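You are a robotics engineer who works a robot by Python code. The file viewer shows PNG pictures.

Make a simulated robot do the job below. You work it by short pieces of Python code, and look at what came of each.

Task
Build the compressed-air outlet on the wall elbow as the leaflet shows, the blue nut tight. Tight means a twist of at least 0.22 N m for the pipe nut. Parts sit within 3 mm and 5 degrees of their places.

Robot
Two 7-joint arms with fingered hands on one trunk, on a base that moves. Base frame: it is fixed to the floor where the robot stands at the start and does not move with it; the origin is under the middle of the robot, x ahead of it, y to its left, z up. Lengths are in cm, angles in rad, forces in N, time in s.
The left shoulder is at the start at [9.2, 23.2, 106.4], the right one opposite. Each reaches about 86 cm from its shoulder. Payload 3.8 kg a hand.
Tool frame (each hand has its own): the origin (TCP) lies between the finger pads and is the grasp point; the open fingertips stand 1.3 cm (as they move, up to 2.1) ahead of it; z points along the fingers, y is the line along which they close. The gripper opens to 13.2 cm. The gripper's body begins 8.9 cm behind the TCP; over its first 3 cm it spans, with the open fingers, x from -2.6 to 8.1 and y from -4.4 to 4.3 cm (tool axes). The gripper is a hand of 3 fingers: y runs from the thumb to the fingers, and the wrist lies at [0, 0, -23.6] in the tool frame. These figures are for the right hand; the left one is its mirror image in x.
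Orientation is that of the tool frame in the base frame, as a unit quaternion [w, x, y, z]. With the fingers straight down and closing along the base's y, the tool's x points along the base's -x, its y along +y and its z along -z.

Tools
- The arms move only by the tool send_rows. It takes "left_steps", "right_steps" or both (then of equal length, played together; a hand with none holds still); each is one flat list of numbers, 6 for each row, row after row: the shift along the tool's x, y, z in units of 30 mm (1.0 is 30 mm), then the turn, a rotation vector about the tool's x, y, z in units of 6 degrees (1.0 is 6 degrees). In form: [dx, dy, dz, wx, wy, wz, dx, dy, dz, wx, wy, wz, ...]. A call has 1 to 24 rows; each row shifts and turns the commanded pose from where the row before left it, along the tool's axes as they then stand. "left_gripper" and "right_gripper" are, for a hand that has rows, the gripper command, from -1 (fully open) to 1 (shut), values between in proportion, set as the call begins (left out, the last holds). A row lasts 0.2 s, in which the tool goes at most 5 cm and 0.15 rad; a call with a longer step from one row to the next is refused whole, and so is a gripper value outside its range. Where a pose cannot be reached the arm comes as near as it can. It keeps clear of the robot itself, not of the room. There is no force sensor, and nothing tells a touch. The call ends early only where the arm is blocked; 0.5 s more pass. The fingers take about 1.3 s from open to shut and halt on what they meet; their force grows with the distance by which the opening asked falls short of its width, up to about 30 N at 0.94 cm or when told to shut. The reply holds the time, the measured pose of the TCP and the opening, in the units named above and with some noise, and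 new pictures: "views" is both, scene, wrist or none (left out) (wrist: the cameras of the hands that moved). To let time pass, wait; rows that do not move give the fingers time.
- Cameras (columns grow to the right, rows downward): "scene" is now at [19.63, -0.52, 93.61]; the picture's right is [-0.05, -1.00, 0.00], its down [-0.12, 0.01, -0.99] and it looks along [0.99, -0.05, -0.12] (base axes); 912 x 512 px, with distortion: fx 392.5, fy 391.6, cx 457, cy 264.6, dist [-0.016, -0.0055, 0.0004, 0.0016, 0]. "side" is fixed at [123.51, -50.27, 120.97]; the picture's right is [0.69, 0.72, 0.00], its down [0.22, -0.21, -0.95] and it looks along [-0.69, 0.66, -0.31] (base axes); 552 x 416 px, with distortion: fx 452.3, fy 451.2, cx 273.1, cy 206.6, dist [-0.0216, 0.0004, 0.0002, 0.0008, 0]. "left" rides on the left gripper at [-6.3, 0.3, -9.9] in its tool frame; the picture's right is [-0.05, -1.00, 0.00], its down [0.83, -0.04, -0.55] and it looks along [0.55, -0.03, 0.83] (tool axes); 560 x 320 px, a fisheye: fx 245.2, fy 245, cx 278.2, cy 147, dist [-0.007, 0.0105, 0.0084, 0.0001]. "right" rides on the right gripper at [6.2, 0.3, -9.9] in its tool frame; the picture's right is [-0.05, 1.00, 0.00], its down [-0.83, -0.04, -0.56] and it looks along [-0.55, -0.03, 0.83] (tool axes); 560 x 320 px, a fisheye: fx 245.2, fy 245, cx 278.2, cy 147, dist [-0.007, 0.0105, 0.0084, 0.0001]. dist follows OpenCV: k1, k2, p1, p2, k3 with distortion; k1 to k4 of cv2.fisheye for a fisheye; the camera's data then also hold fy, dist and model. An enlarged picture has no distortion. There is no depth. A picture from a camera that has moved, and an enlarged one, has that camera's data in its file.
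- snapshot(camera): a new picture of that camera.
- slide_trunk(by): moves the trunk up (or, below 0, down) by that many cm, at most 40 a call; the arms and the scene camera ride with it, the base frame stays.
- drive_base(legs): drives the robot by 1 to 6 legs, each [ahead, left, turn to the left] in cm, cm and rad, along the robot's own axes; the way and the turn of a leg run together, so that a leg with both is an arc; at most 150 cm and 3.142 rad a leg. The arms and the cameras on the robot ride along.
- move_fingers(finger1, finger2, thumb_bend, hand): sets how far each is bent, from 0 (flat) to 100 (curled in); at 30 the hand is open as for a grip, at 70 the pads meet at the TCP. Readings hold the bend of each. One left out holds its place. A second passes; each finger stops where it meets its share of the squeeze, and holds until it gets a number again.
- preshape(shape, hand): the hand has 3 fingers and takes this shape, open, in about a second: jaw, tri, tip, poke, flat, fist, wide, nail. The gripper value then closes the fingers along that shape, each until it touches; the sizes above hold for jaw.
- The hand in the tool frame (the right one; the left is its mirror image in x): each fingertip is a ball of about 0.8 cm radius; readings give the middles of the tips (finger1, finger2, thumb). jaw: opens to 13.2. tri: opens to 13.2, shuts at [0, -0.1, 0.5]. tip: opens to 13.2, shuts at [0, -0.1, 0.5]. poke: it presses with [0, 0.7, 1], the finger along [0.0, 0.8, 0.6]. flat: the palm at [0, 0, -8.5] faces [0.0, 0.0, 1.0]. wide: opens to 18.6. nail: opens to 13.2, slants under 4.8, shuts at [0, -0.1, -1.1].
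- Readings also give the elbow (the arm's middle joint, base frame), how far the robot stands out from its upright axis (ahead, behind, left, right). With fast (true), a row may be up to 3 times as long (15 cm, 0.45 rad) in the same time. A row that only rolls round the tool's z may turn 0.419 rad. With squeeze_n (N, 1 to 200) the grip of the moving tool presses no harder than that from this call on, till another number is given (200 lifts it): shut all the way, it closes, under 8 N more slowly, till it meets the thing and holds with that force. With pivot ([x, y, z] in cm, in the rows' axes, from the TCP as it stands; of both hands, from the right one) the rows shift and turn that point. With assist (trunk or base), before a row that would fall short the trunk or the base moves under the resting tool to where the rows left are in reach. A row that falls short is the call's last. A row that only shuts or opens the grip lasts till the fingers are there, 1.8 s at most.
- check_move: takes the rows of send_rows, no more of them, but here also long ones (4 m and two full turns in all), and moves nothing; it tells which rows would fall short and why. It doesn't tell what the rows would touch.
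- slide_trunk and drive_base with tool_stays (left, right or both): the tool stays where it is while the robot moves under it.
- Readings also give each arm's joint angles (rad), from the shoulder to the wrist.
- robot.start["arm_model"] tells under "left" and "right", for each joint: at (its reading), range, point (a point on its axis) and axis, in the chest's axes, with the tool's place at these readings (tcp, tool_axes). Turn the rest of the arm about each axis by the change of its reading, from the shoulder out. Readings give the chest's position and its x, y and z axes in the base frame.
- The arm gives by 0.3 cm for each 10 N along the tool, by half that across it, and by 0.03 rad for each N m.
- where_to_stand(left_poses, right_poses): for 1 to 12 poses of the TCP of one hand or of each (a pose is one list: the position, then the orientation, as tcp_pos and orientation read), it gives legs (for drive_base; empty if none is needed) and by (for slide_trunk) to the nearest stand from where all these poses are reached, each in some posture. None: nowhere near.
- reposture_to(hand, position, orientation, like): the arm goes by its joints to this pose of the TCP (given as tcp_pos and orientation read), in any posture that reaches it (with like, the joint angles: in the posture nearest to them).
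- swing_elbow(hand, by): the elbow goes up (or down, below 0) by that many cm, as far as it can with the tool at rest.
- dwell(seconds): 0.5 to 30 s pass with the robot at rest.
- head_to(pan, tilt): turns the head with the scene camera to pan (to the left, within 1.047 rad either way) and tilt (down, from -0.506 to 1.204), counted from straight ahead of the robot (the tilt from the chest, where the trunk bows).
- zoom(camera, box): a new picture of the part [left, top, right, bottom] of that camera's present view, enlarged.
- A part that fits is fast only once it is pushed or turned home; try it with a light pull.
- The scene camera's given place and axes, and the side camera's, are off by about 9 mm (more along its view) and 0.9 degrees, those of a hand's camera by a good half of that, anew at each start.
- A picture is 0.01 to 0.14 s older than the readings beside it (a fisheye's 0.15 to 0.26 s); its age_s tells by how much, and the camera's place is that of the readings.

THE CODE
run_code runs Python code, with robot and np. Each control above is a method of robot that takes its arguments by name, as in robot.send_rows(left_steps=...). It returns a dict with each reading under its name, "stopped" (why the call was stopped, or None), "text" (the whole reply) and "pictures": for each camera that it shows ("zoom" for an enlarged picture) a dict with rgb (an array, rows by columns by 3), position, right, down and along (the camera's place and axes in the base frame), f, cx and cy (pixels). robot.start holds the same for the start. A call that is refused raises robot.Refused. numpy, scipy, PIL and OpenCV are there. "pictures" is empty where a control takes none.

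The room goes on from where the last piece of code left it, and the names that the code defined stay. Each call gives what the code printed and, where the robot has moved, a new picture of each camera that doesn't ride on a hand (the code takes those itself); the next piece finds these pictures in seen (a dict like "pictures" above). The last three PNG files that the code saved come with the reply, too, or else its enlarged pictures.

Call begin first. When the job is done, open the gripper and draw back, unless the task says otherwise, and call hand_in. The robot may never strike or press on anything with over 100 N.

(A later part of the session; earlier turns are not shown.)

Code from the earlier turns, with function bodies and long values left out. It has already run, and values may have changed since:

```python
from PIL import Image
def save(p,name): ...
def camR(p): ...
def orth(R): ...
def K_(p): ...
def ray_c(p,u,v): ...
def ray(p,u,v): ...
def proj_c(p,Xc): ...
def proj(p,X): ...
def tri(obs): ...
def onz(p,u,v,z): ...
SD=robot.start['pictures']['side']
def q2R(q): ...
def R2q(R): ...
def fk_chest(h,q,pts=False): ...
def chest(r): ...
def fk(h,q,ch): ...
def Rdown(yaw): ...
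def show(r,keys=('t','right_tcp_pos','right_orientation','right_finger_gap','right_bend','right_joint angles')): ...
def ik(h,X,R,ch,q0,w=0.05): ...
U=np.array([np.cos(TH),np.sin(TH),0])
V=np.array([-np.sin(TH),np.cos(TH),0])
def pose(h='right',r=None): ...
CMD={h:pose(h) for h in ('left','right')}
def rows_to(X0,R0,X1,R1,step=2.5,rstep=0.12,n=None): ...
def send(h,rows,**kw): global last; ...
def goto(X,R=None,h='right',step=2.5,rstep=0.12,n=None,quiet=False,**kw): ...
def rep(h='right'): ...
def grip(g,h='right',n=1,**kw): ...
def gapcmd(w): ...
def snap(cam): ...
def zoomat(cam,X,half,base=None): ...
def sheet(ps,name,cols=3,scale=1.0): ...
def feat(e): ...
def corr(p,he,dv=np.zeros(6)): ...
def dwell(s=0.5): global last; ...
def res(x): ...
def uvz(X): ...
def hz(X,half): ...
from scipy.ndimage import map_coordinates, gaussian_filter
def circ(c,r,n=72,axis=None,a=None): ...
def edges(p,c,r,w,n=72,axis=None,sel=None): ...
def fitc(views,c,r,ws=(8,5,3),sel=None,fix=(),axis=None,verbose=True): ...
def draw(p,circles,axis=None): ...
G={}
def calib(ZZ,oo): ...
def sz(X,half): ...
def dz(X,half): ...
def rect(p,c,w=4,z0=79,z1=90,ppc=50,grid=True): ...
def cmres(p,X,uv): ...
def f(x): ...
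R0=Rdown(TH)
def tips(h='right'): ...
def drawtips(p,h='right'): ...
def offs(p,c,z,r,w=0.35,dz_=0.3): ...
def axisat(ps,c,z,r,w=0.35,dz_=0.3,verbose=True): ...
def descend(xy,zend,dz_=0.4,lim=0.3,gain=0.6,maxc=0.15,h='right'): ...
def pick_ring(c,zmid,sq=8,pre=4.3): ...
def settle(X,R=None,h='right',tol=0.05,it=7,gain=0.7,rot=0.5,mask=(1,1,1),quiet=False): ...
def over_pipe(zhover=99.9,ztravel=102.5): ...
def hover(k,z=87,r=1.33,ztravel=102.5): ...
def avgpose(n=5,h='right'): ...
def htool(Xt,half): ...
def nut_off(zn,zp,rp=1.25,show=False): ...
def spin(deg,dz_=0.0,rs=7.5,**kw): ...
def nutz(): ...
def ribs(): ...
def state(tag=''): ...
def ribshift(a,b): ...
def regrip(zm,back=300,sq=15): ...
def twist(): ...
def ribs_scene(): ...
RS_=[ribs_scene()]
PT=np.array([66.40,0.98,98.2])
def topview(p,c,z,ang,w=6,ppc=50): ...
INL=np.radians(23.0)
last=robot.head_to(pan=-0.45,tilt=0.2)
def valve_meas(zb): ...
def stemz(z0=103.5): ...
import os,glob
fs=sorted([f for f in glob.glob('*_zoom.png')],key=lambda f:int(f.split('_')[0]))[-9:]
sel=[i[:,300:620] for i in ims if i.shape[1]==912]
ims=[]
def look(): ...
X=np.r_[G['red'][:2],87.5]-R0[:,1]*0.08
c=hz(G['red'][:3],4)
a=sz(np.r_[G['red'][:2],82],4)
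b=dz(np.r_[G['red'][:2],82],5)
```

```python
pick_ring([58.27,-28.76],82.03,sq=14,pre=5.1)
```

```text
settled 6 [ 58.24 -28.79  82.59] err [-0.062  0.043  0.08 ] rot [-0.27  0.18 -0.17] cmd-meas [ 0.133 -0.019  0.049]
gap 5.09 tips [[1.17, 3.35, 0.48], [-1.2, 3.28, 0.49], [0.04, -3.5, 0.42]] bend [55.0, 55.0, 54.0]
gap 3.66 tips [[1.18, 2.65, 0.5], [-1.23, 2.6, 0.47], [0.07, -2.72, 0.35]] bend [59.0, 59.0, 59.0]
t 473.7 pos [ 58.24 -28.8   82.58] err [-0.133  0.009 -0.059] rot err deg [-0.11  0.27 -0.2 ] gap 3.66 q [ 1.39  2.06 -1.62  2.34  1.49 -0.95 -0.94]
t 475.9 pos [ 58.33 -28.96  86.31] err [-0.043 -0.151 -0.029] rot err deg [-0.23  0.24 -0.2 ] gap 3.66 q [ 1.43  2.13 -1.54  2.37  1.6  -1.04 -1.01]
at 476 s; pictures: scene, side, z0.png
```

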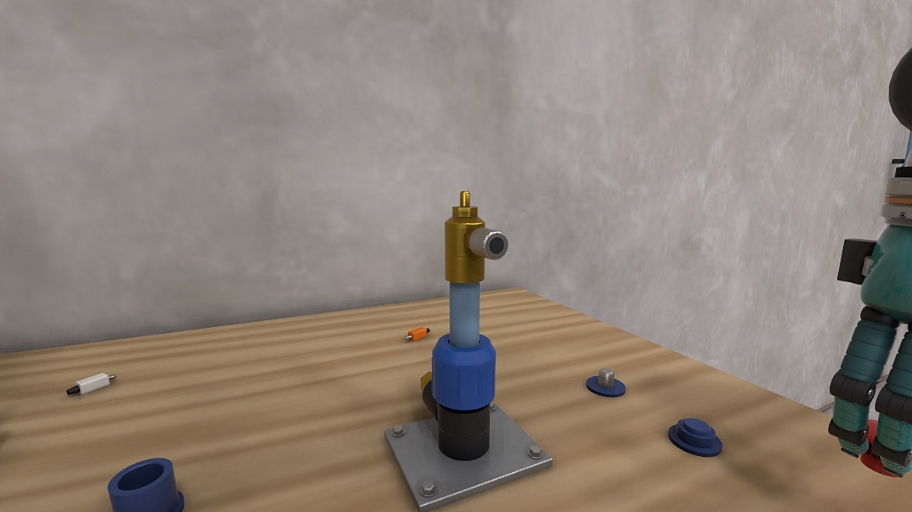

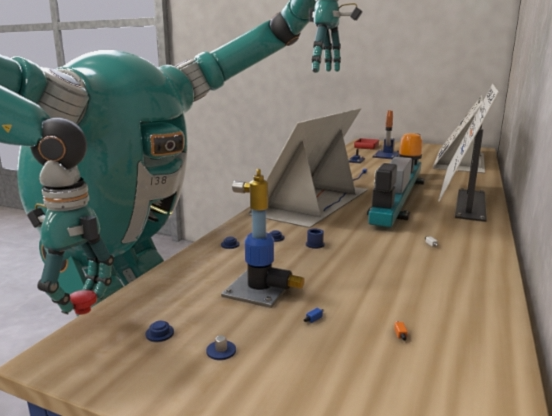

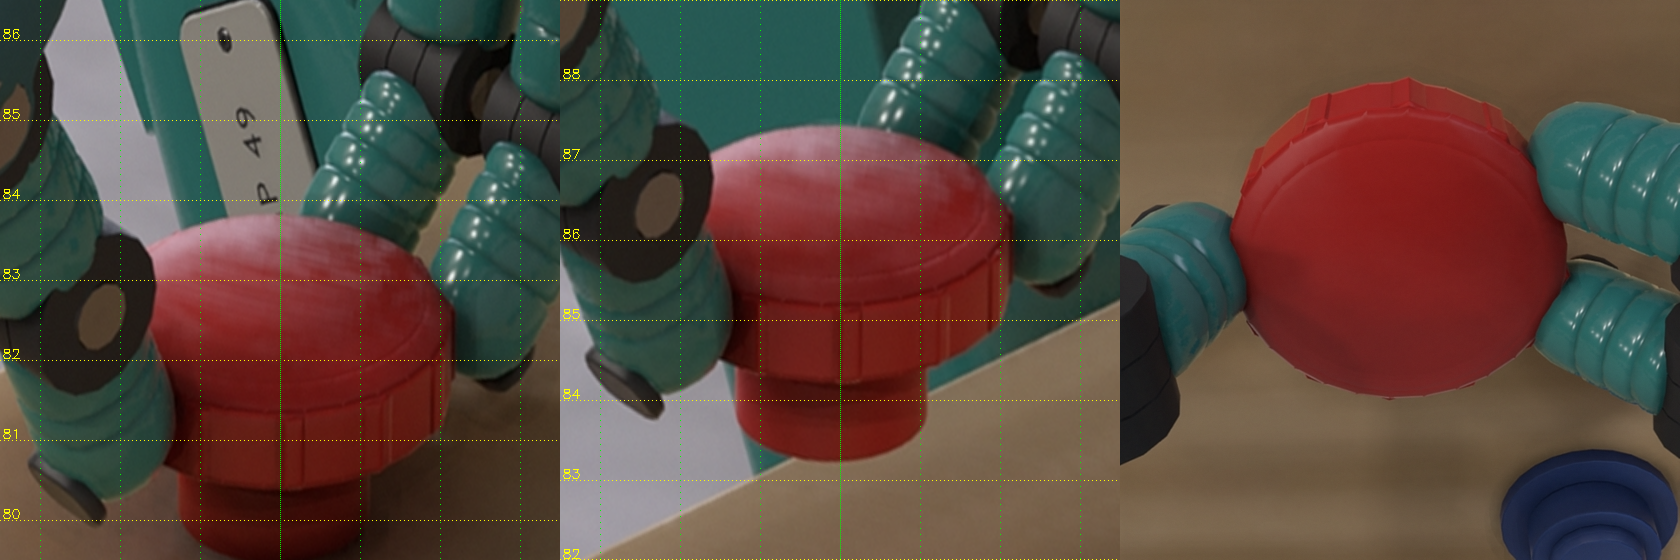

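```python
goto(np.r_[CMD['right'][0][:2]+U[:2]*10,100],step=2,quiet=True)
goto(np.r_[CMD['right'][0][:2]+U[:2]*4+V[:2]*6,108],step=2,quiet=True)
X=np.r_[PT[:2],108]-R0[:,1]*0.1+[0.08,0.0,0]
goto(X,step=2); goto(CMD['right'][0]-[0,0,1.8],step=0.9)
def knob_meas(zb):
    a=sz(np.r_[PT[:2],103.5],4.5); b=dz(np.r_[PT[:2],103.5],5.5)
    s=axisat([a,b],PT,102.55,0.39,w=0.3,dz_=0.1); k=axisat([a,b],PT,zb+0.35,1.2,w=0.4,dz_=0.1)
    print('knob-stem',k-s); return k-s,a,b
d,a,b=knob_meas(pose()[0][2]-2.45)
sheet([rect(a,PT,3.5,100.5,107.5,80),rect(b,PT,3.5,100.5,107.5,80)],'z0.png')
```

```text
t 482.4 pos [ 66.62   0.7  108.07] err [ 0.1   -0.188  0.07 ] rot err deg [ 0.02  0.18 -0.31] gap 3.66 q [ 1.99  1.2  -1.18  1.74  1.89 -1.78 -0.52]
t 483.2 pos [ 66.74   0.77 106.3 ] err [ 0.22  -0.118  0.1  ] rot err deg [ 0.25  0.23 -0.09] gap 3.66 q [ 1.96  1.2  -1.18  1.78  1.87 -1.75 -0.51]
z 102.55 off [ 0.053 -0.07 ] width [0.78 0.76] -> dxy [-0.049 -0.05 ]
z 104.19999999999999 off [ 0.125 -0.025] width [2.364 2.369] -> dxy [ 0.108 -0.131]
knob-stem [ 0.157 -0.08 ]
at 483 s; pictures: scene, side, z0.png
```

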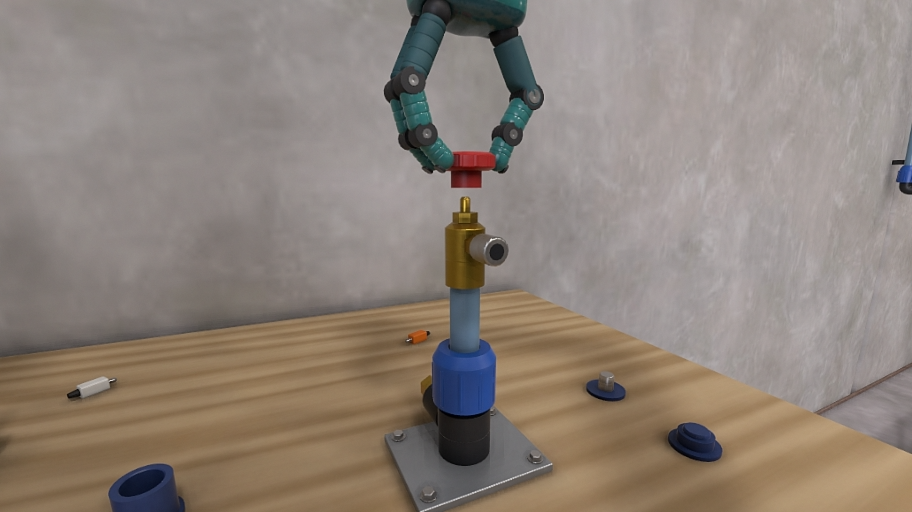

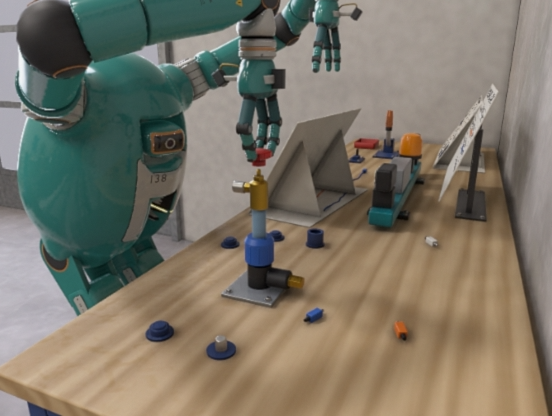

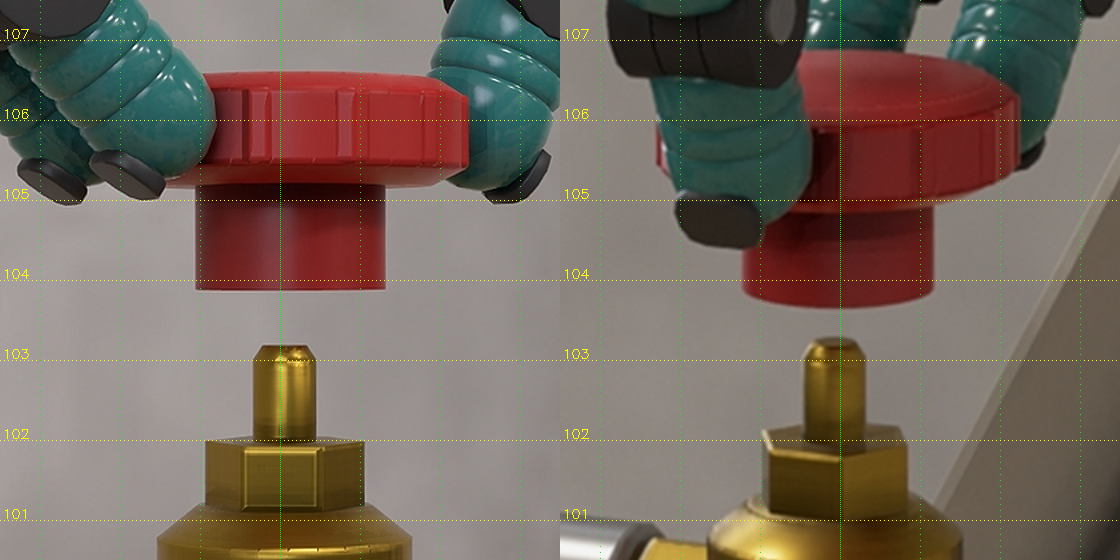

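```python
goto(CMD['right'][0]+np.r_[-d,-0.45],n=2); d,a,b=knob_meas(103.45)
if np.linalg.norm(d)>0.06:
    goto(CMD['right'][0]+np.r_[-0.8*d,0],n=2); d,a,b=knob_meas(103.45)
def knobz():
    a=sz(np.r_[PT[:2],103],4.5); zs=np.arange(101.3,104.2,0.01); dd=PT[:2]-a['position'][:2]; dd/=np.linalg.norm(dd); rt=np.array([dd[1],-dd[0]])
    im=a['rgb'].astype(float); red=(im[...,0]-im[...,1])/(im[...,0]+im[...,1]+5); v=0
    for t in (-.8,-.7,.7,.8):
        q=proj(a,np.c_[np.tile(PT[:2]+rt*t-dd*0.9,(len(zs),1)),zs]); v=v+map_coordinates(red,[q[:,1],q[:,0]],order=1)
    g=v[6:]-v[:-6]; return round(zs[3:-3][np.argmax(g)],2),a
lag0=pose()[0][2]-CMD['right'][0][2]; print('lag0',lag0,'knob bottom',knobz()[0])
if np.linalg.norm(d)<0.1:
    grip(1,n=2,squeeze_n=22)
    for i in range(10):
        goto(CMD['right'][0]+[0,0,-0.2],n=1,quiet=True); X=pose()[0]; lag=X[2]-CMD['right'][0][2]-lag0; kz,a=knobz()
        print(X,round(lag,2),last['right_finger_gap'],'knob bottom',kz)
        if lag>0.45: break
b=dz(np.r_[PT[:2],103],5.5)
sheet([rect(a,PT,3.5,99.5,106.5,80),rect(b,PT,3.5,99.5,106.5,80)],'z0.png')
```

```text
t 483.9 pos [ 66.54   0.77 105.68] err [ 0.177 -0.199 -0.07 ] rot err deg [ 0.13  0.2  -0.2 ] gap 3.66 q [ 1.95  1.2  -1.18  1.79  1.87 -1.74 -0.5 ]
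z 102.55 off [ 0.054 -0.071] width [0.78  0.761] -> dxy [-0.048 -0.052]
z 103.8 off [ 0.028 -0.086] width [2.381 2.368] -> dxy [-0.103 -0.023]
knob-stem [-0.056  0.029]
t 484.6 pos [ 66.5    0.84 105.76] err [ 0.093 -0.105  0.01 ] rot err deg [ 0.25  0.23 -0.09] gap 3.66 q [ 1.95  1.2  -1.18  1.78  1.87 -1.74 -0.5 ]
z 102.55 off [ 0.051 -0.071] width [0.781 0.761] -> dxy [-0.052 -0.048]
z 103.8 off [ 0.008 -0.025] width [2.376 2.366] -> dxy [-0.03  -0.007]
knob-stem [0.022 0.041]
lag0 0.010000000000005116 knob bottom 103.41
gap 3.6 tips [[1.21, 2.47, 0.48], [-1.23, 2.6, 0.47], [-0.03, -2.59, 0.49]] bend [60.0, 59.0, 59.0]
[ 66.57   0.73 105.6 ] 0.04 3.62 knob bottom 103.28
[ 66.46   0.7  105.35] -0.01 3.62 knob bottom 103.06
[ 66.48   0.86 105.2 ] 0.04 3.62 knob bottom 102.84
[ 66.6    0.81 105.11] 0.15 3.62 knob bottom 102.61
[ 66.38   0.75 104.77] 0.01 3.62 knob bottom 102.49
[ 66.51   0.77 104.54] -0.02 3.62 knob bottom 102.28
[ 66.52   0.87 104.38] 0.02 3.62 knob bottom 102.01
[ 66.39   0.9  104.27] 0.11 3.62 knob bottom 101.98
[ 66.39   0.91 104.26] 0.3 3.61 knob bottom 101.99
[ 66.41   0.93 104.23] 0.47 3.62 knob bottom 102.0
at 490 s; pictures: scene, side, z0.png
```

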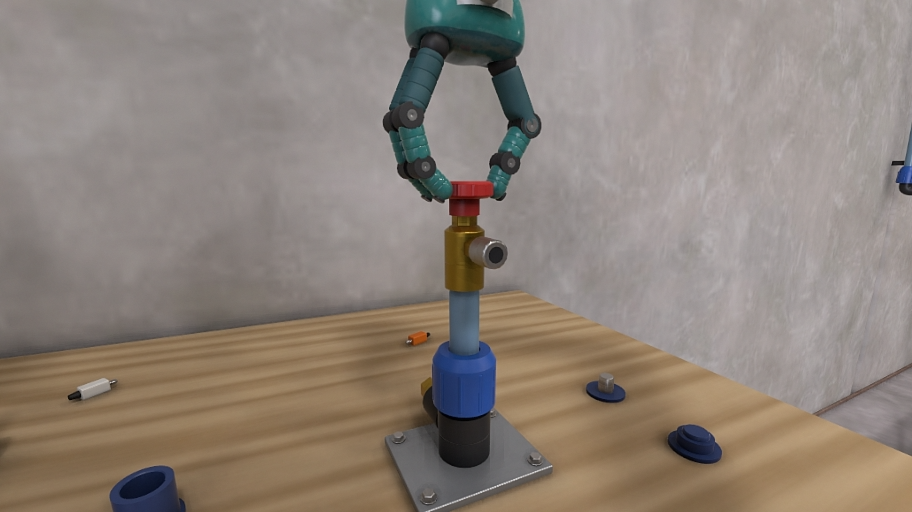

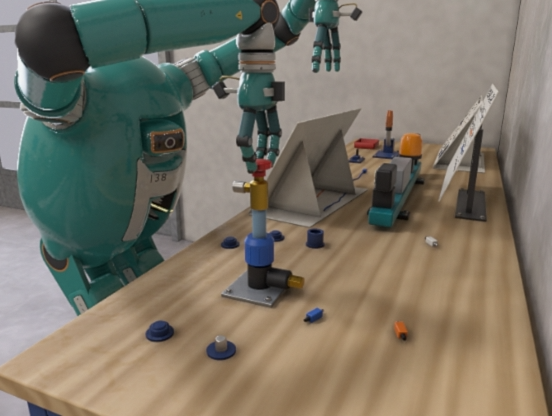

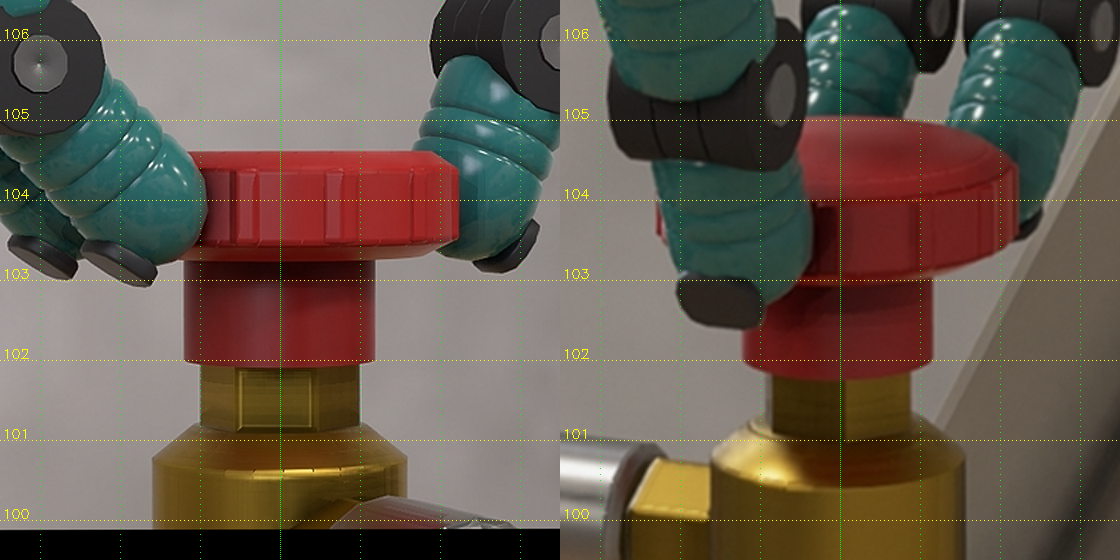

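```python
grip(1,n=2,squeeze_n=30)
for dzz in (-0.2,-0.2):
    goto(CMD['right'][0]+[0,0,dzz],n=2,quiet=True); X=pose()[0]; print(X,round(X[2]-CMD['right'][0][2],2),'knob bottom',knobz()[0])
ims=[]
def look():
    a=sz(np.r_[PT[:2],100],7); return rect(a,PT,3,94,106,55)
ims.append(look())
for dzz in (0.8,0.25,0.2):
    goto(CMD['right'][0]+[0,0,dzz],n=3,quiet=True); X=pose()[0]; print(X,round(X[2]-CMD['right'][0][2],2),'knob bottom',knobz()[0]); ims.append(look())
sheet(ims,'z0.png',cols=4)
```

```text
gap 3.61 tips [[1.21, 2.47, 0.48], [-1.25, 2.61, 0.53], [0.0, -2.59, 0.33]] bend [60.0, 60.0, 59.0]
[ 66.42   0.95 104.16] 0.61 knob bottom 101.97
[ 66.35   0.84 104.24] 0.89 knob bottom 101.98
[ 66.37   0.87 104.38] 0.23 knob bottom 102.0
[ 66.57   0.75 104.35] -0.05 knob bottom 102.06
[ 66.51   0.87 104.47] -0.13 knob bottom 102.27
at 494 s; pictures: scene, side, z0.png
```

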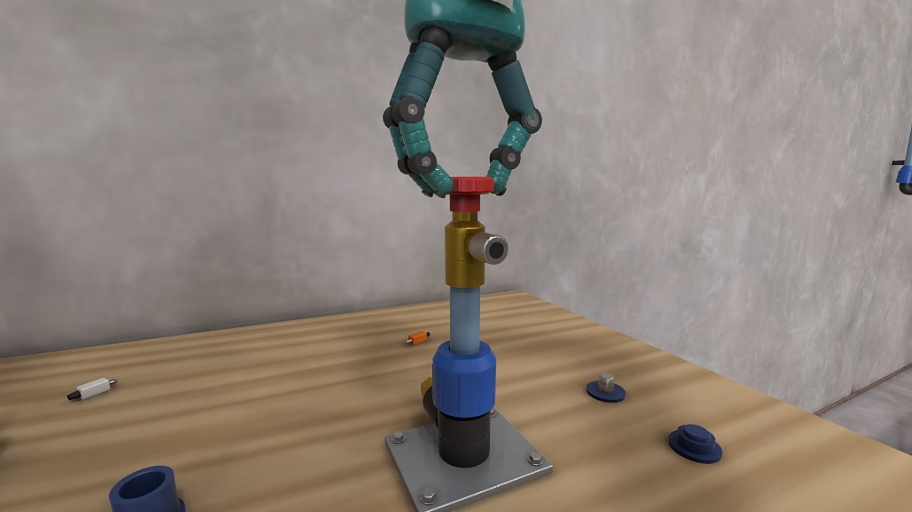

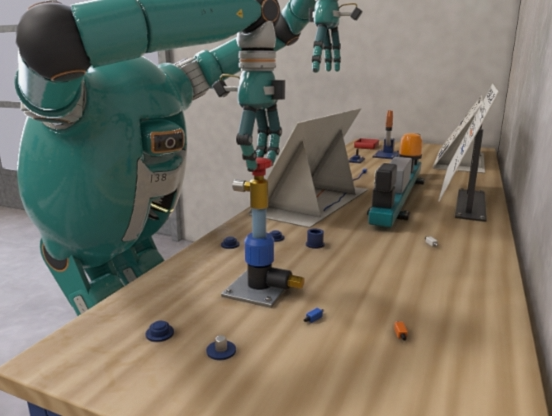

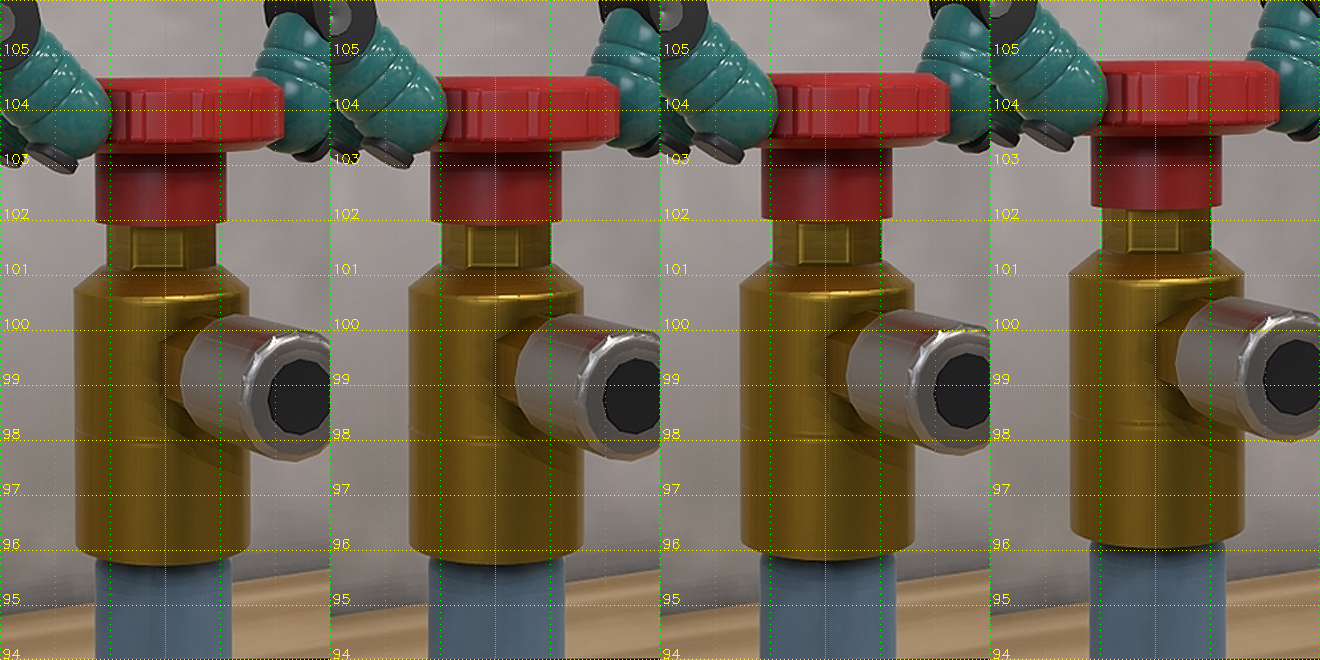

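```python
for dzz in (-0.35,-0.3):
    goto(CMD['right'][0]+[0,0,dzz],n=3,quiet=True); X=pose()[0]; print(X,round(X[2]-CMD['right'][0][2],2),'knob bottom',knobz()[0])
goto(CMD['right'][0]+[0,0,0.3],n=2,quiet=True)
grip(gapcmd(7.0),n=4)
goto(CMD['right'][0]+[0,0,4]-U*1.0,R0,step=1.0); dwell(1.0)
print('knob bottom',knobz()[0],'nut bottom',nutz()[0])
a=sz(np.r_[PT[:2],93.5],14); b=dz(np.r_[PT[:2],93.5],15)
for zz,rr in ((84.3,2.3),(92,1.25),(95,1.25),(97,1.59),(102.5,1.19)): axisat([a,b],PT,zz,rr,w=0.3,dz_=0.15)
c=hz(np.r_[PT[:2],99.7]-U*1.2,5.5)
sheet([rect(a,PT,6,80,106,30),rect(b,PT,6,80,106,30),topview(c,PT,99.7,INL,w=7,ppc=55)],'z0.png')
```

```text
[ 66.38   0.78 104.26] 0.01 knob bottom 102.01
[ 66.58   0.79 104.26] 0.31 knob bottom 102.0
gap 6.9 tips [[1.18, 4.2, 0.52], [-1.24, 4.28, 0.57], [-0.03, -4.48, 0.44]] bend [49.0, 49.0, 49.0]
t 500.1 pos [ 65.54   0.34 108.39] err [ 0.049 -0.205  0.14 ] rot err deg [-0.2  -0.16 -0.06] gap 6.9 q [ 1.98  1.21 -1.16  1.78  1.9  -1.79 -0.49]
knob bottom 102.0 nut bottom 86.01
z 84.3 off [-0.025  0.02 ] width [4.572 4.577] -> dxy [0.003 0.025]
z 92 off [ 0.093 -0.082] width [2.489 2.554] -> dxy [-0.02  -0.092]
z 95 off [ 0.082 -0.134] width [2.436 2.492] -> dxy [-0.117 -0.075]
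z 97 off [ 0.076 -0.057] width [3.175 3.2  ] -> dxy [-0.    -0.077]
z 102.5 off [ 0.055 -0.082] width [2.334 2.3  ] -> dxy [-0.065 -0.052]
at 501 s; pictures: scene, side
```

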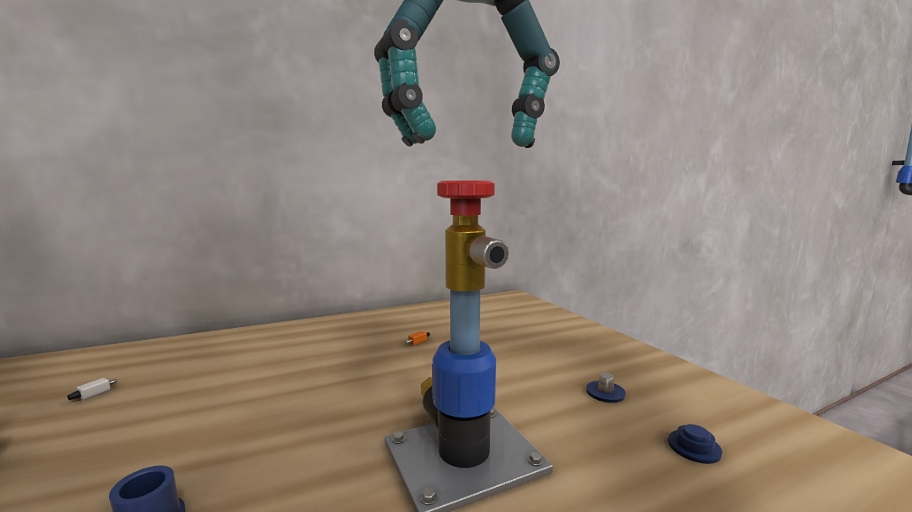

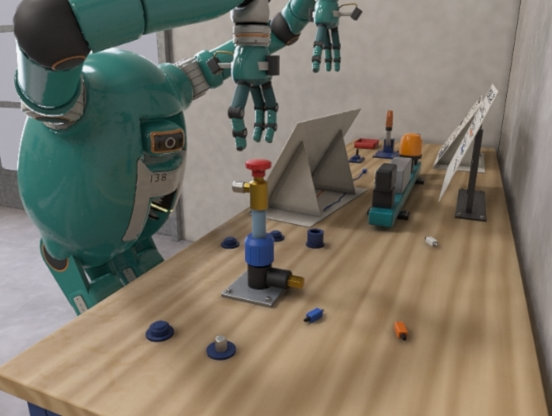

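```python
sheet([rect(a,PT,6,80,106,30),rect(b,PT,6,80,106,30),topview(c,PT,99.7,INL,w=7,ppc=55)],'final1.png')
```

```text
at 501 s; pictures: none, as the robot has not moved
```

```python
print(os.getcwd(), [(f,os.path.getsize(f)) for f in glob.glob('*.png')], Image.open('final1.png').size)
Image.fromarray(topview(c,PT,99.7,INL,w=7,ppc=45)).save('final2.png')
```

```text
/workdir/runs/start0 [('a.png', 537299), ('z0.png', 1027686), ('z1.png', 302344), ('z2.png', 242927), ('final1.png', 1027686)] (2310, 780)
at 501 s; pictures: final2.png
```

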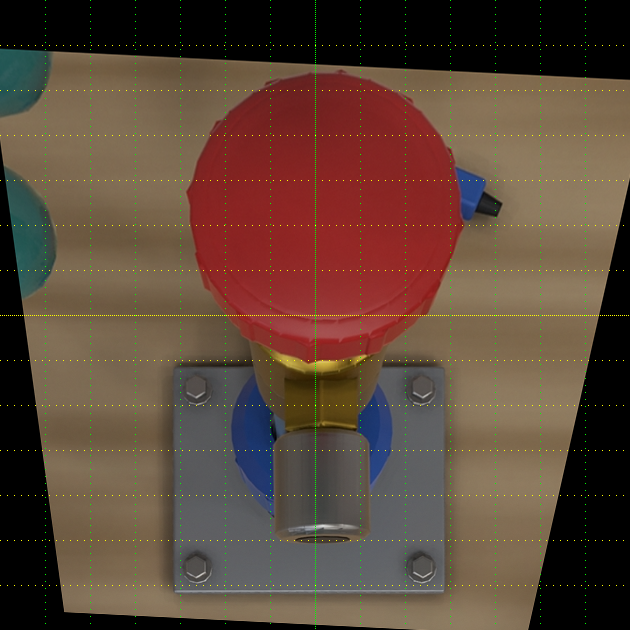

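View /workdir/runs/start0/final1.png

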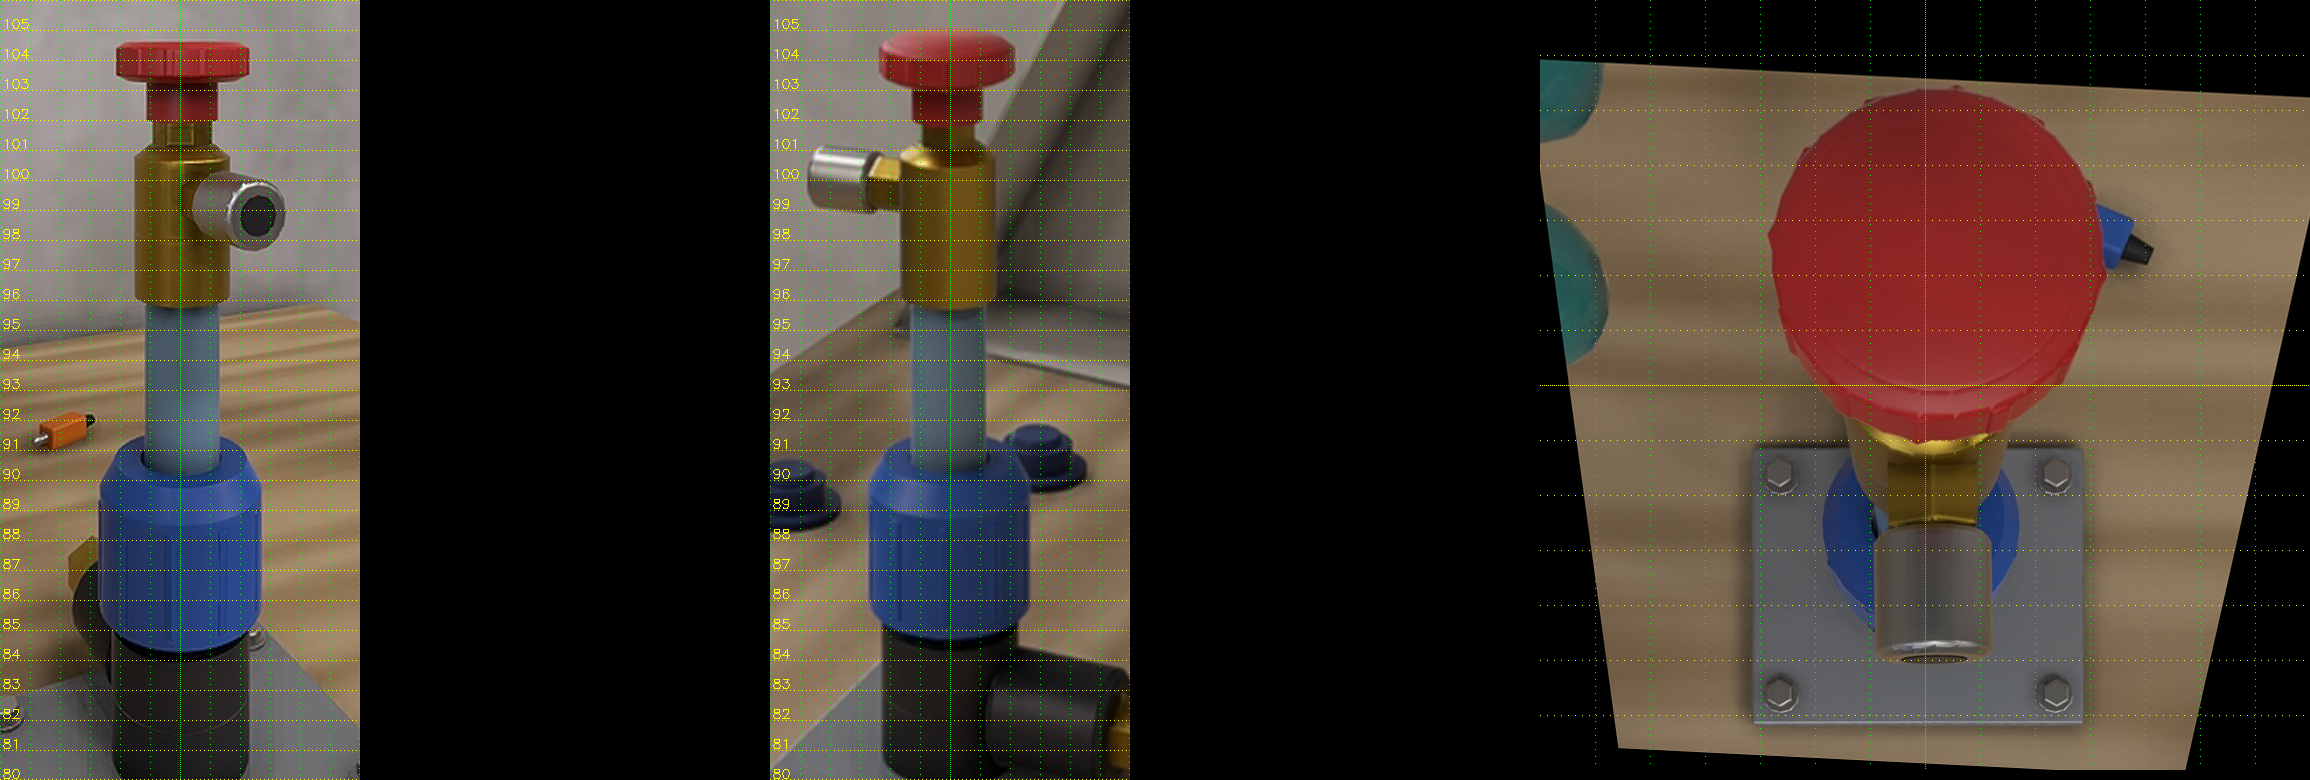

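```python
goto(CMD['right'][0]+[0,0,2.0],quiet=True)
goto(CMD['right'][0]-V*20-U*8+[0,0,-1],R0,step=2); grip(-1,n=2)
last=robot.head_to(pan=-0.3,tilt=0.3); dwell(2.0)
rs=ribs_scene(); print('nut turned since tightening',ribshift(RS_[-1],rs),'nut bottom',nutz()[0],'knob bottom',knobz()[0])
now=snap('side')
sheet([SD,now],'cmp.png',cols=2,scale=1.6)
```

```text
t 504.4 pos [ 66.14 -21.19 109.21] err [-0.027 -0.205 -0.04 ] rot err deg [-0.2  -0.16 -0.06] gap 6.9 q [ 1.77  1.83 -1.06  1.95  1.98 -1.8  -0.95]
gap 13.23 tips [[1.19, 7.42, 0.5], [-1.24, 7.38, 0.47], [-0.01, -7.49, 0.37]] bend [30.0, 30.0, 30.0]
nut turned since tightening 0.0 nut bottom 86.02 knob bottom 101.99
at 509 s; pictures: scene, side, cmp.png
```

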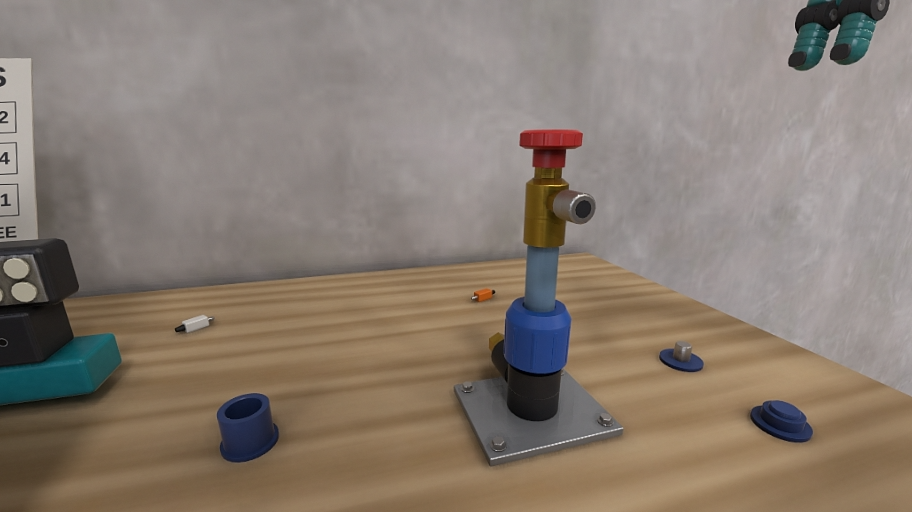

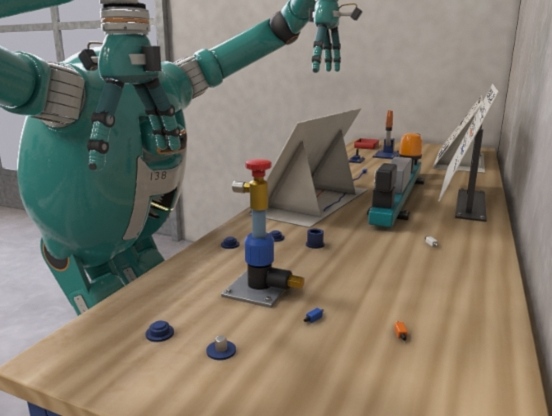

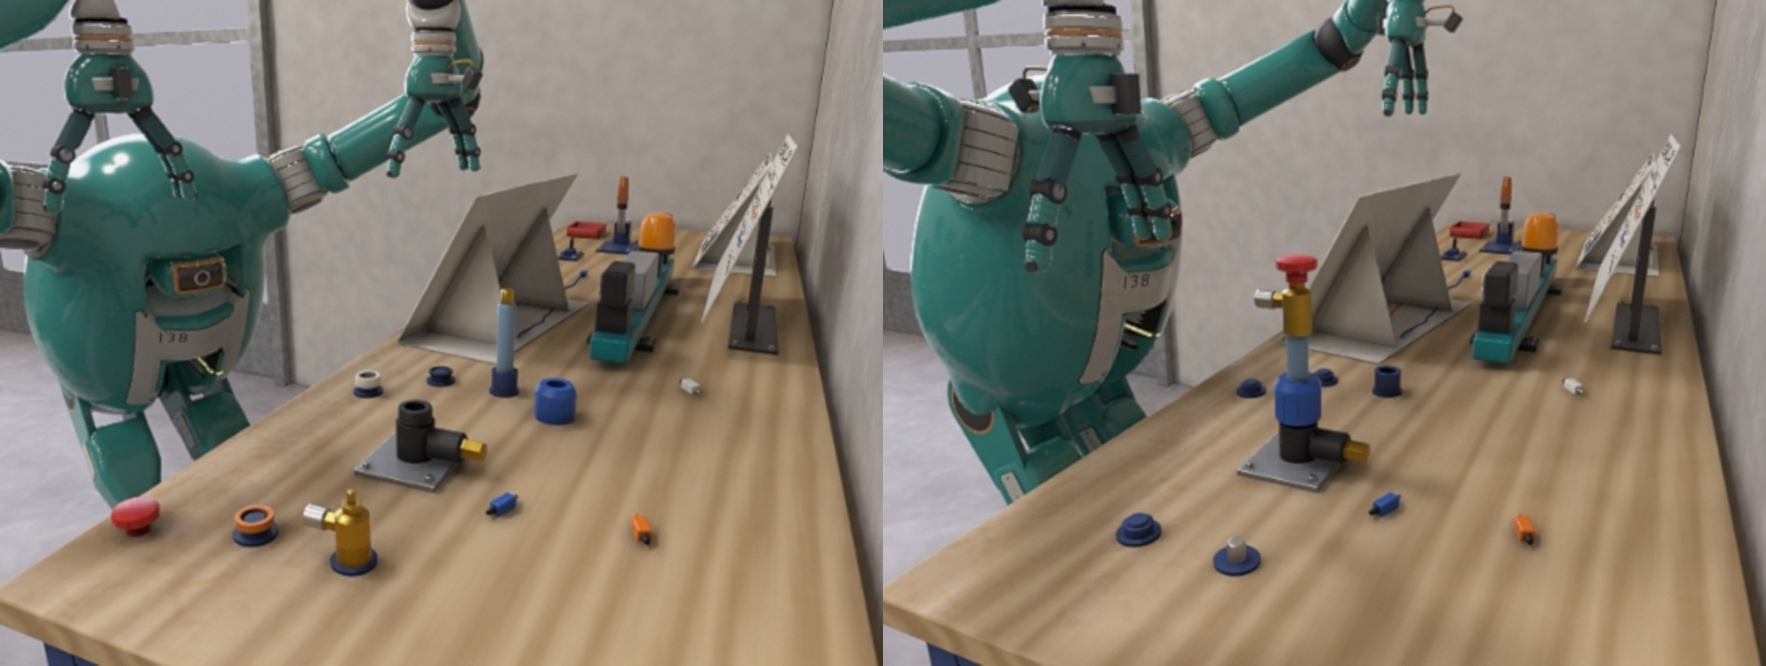

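Request:
hand_in()

```text
Handed in.
```

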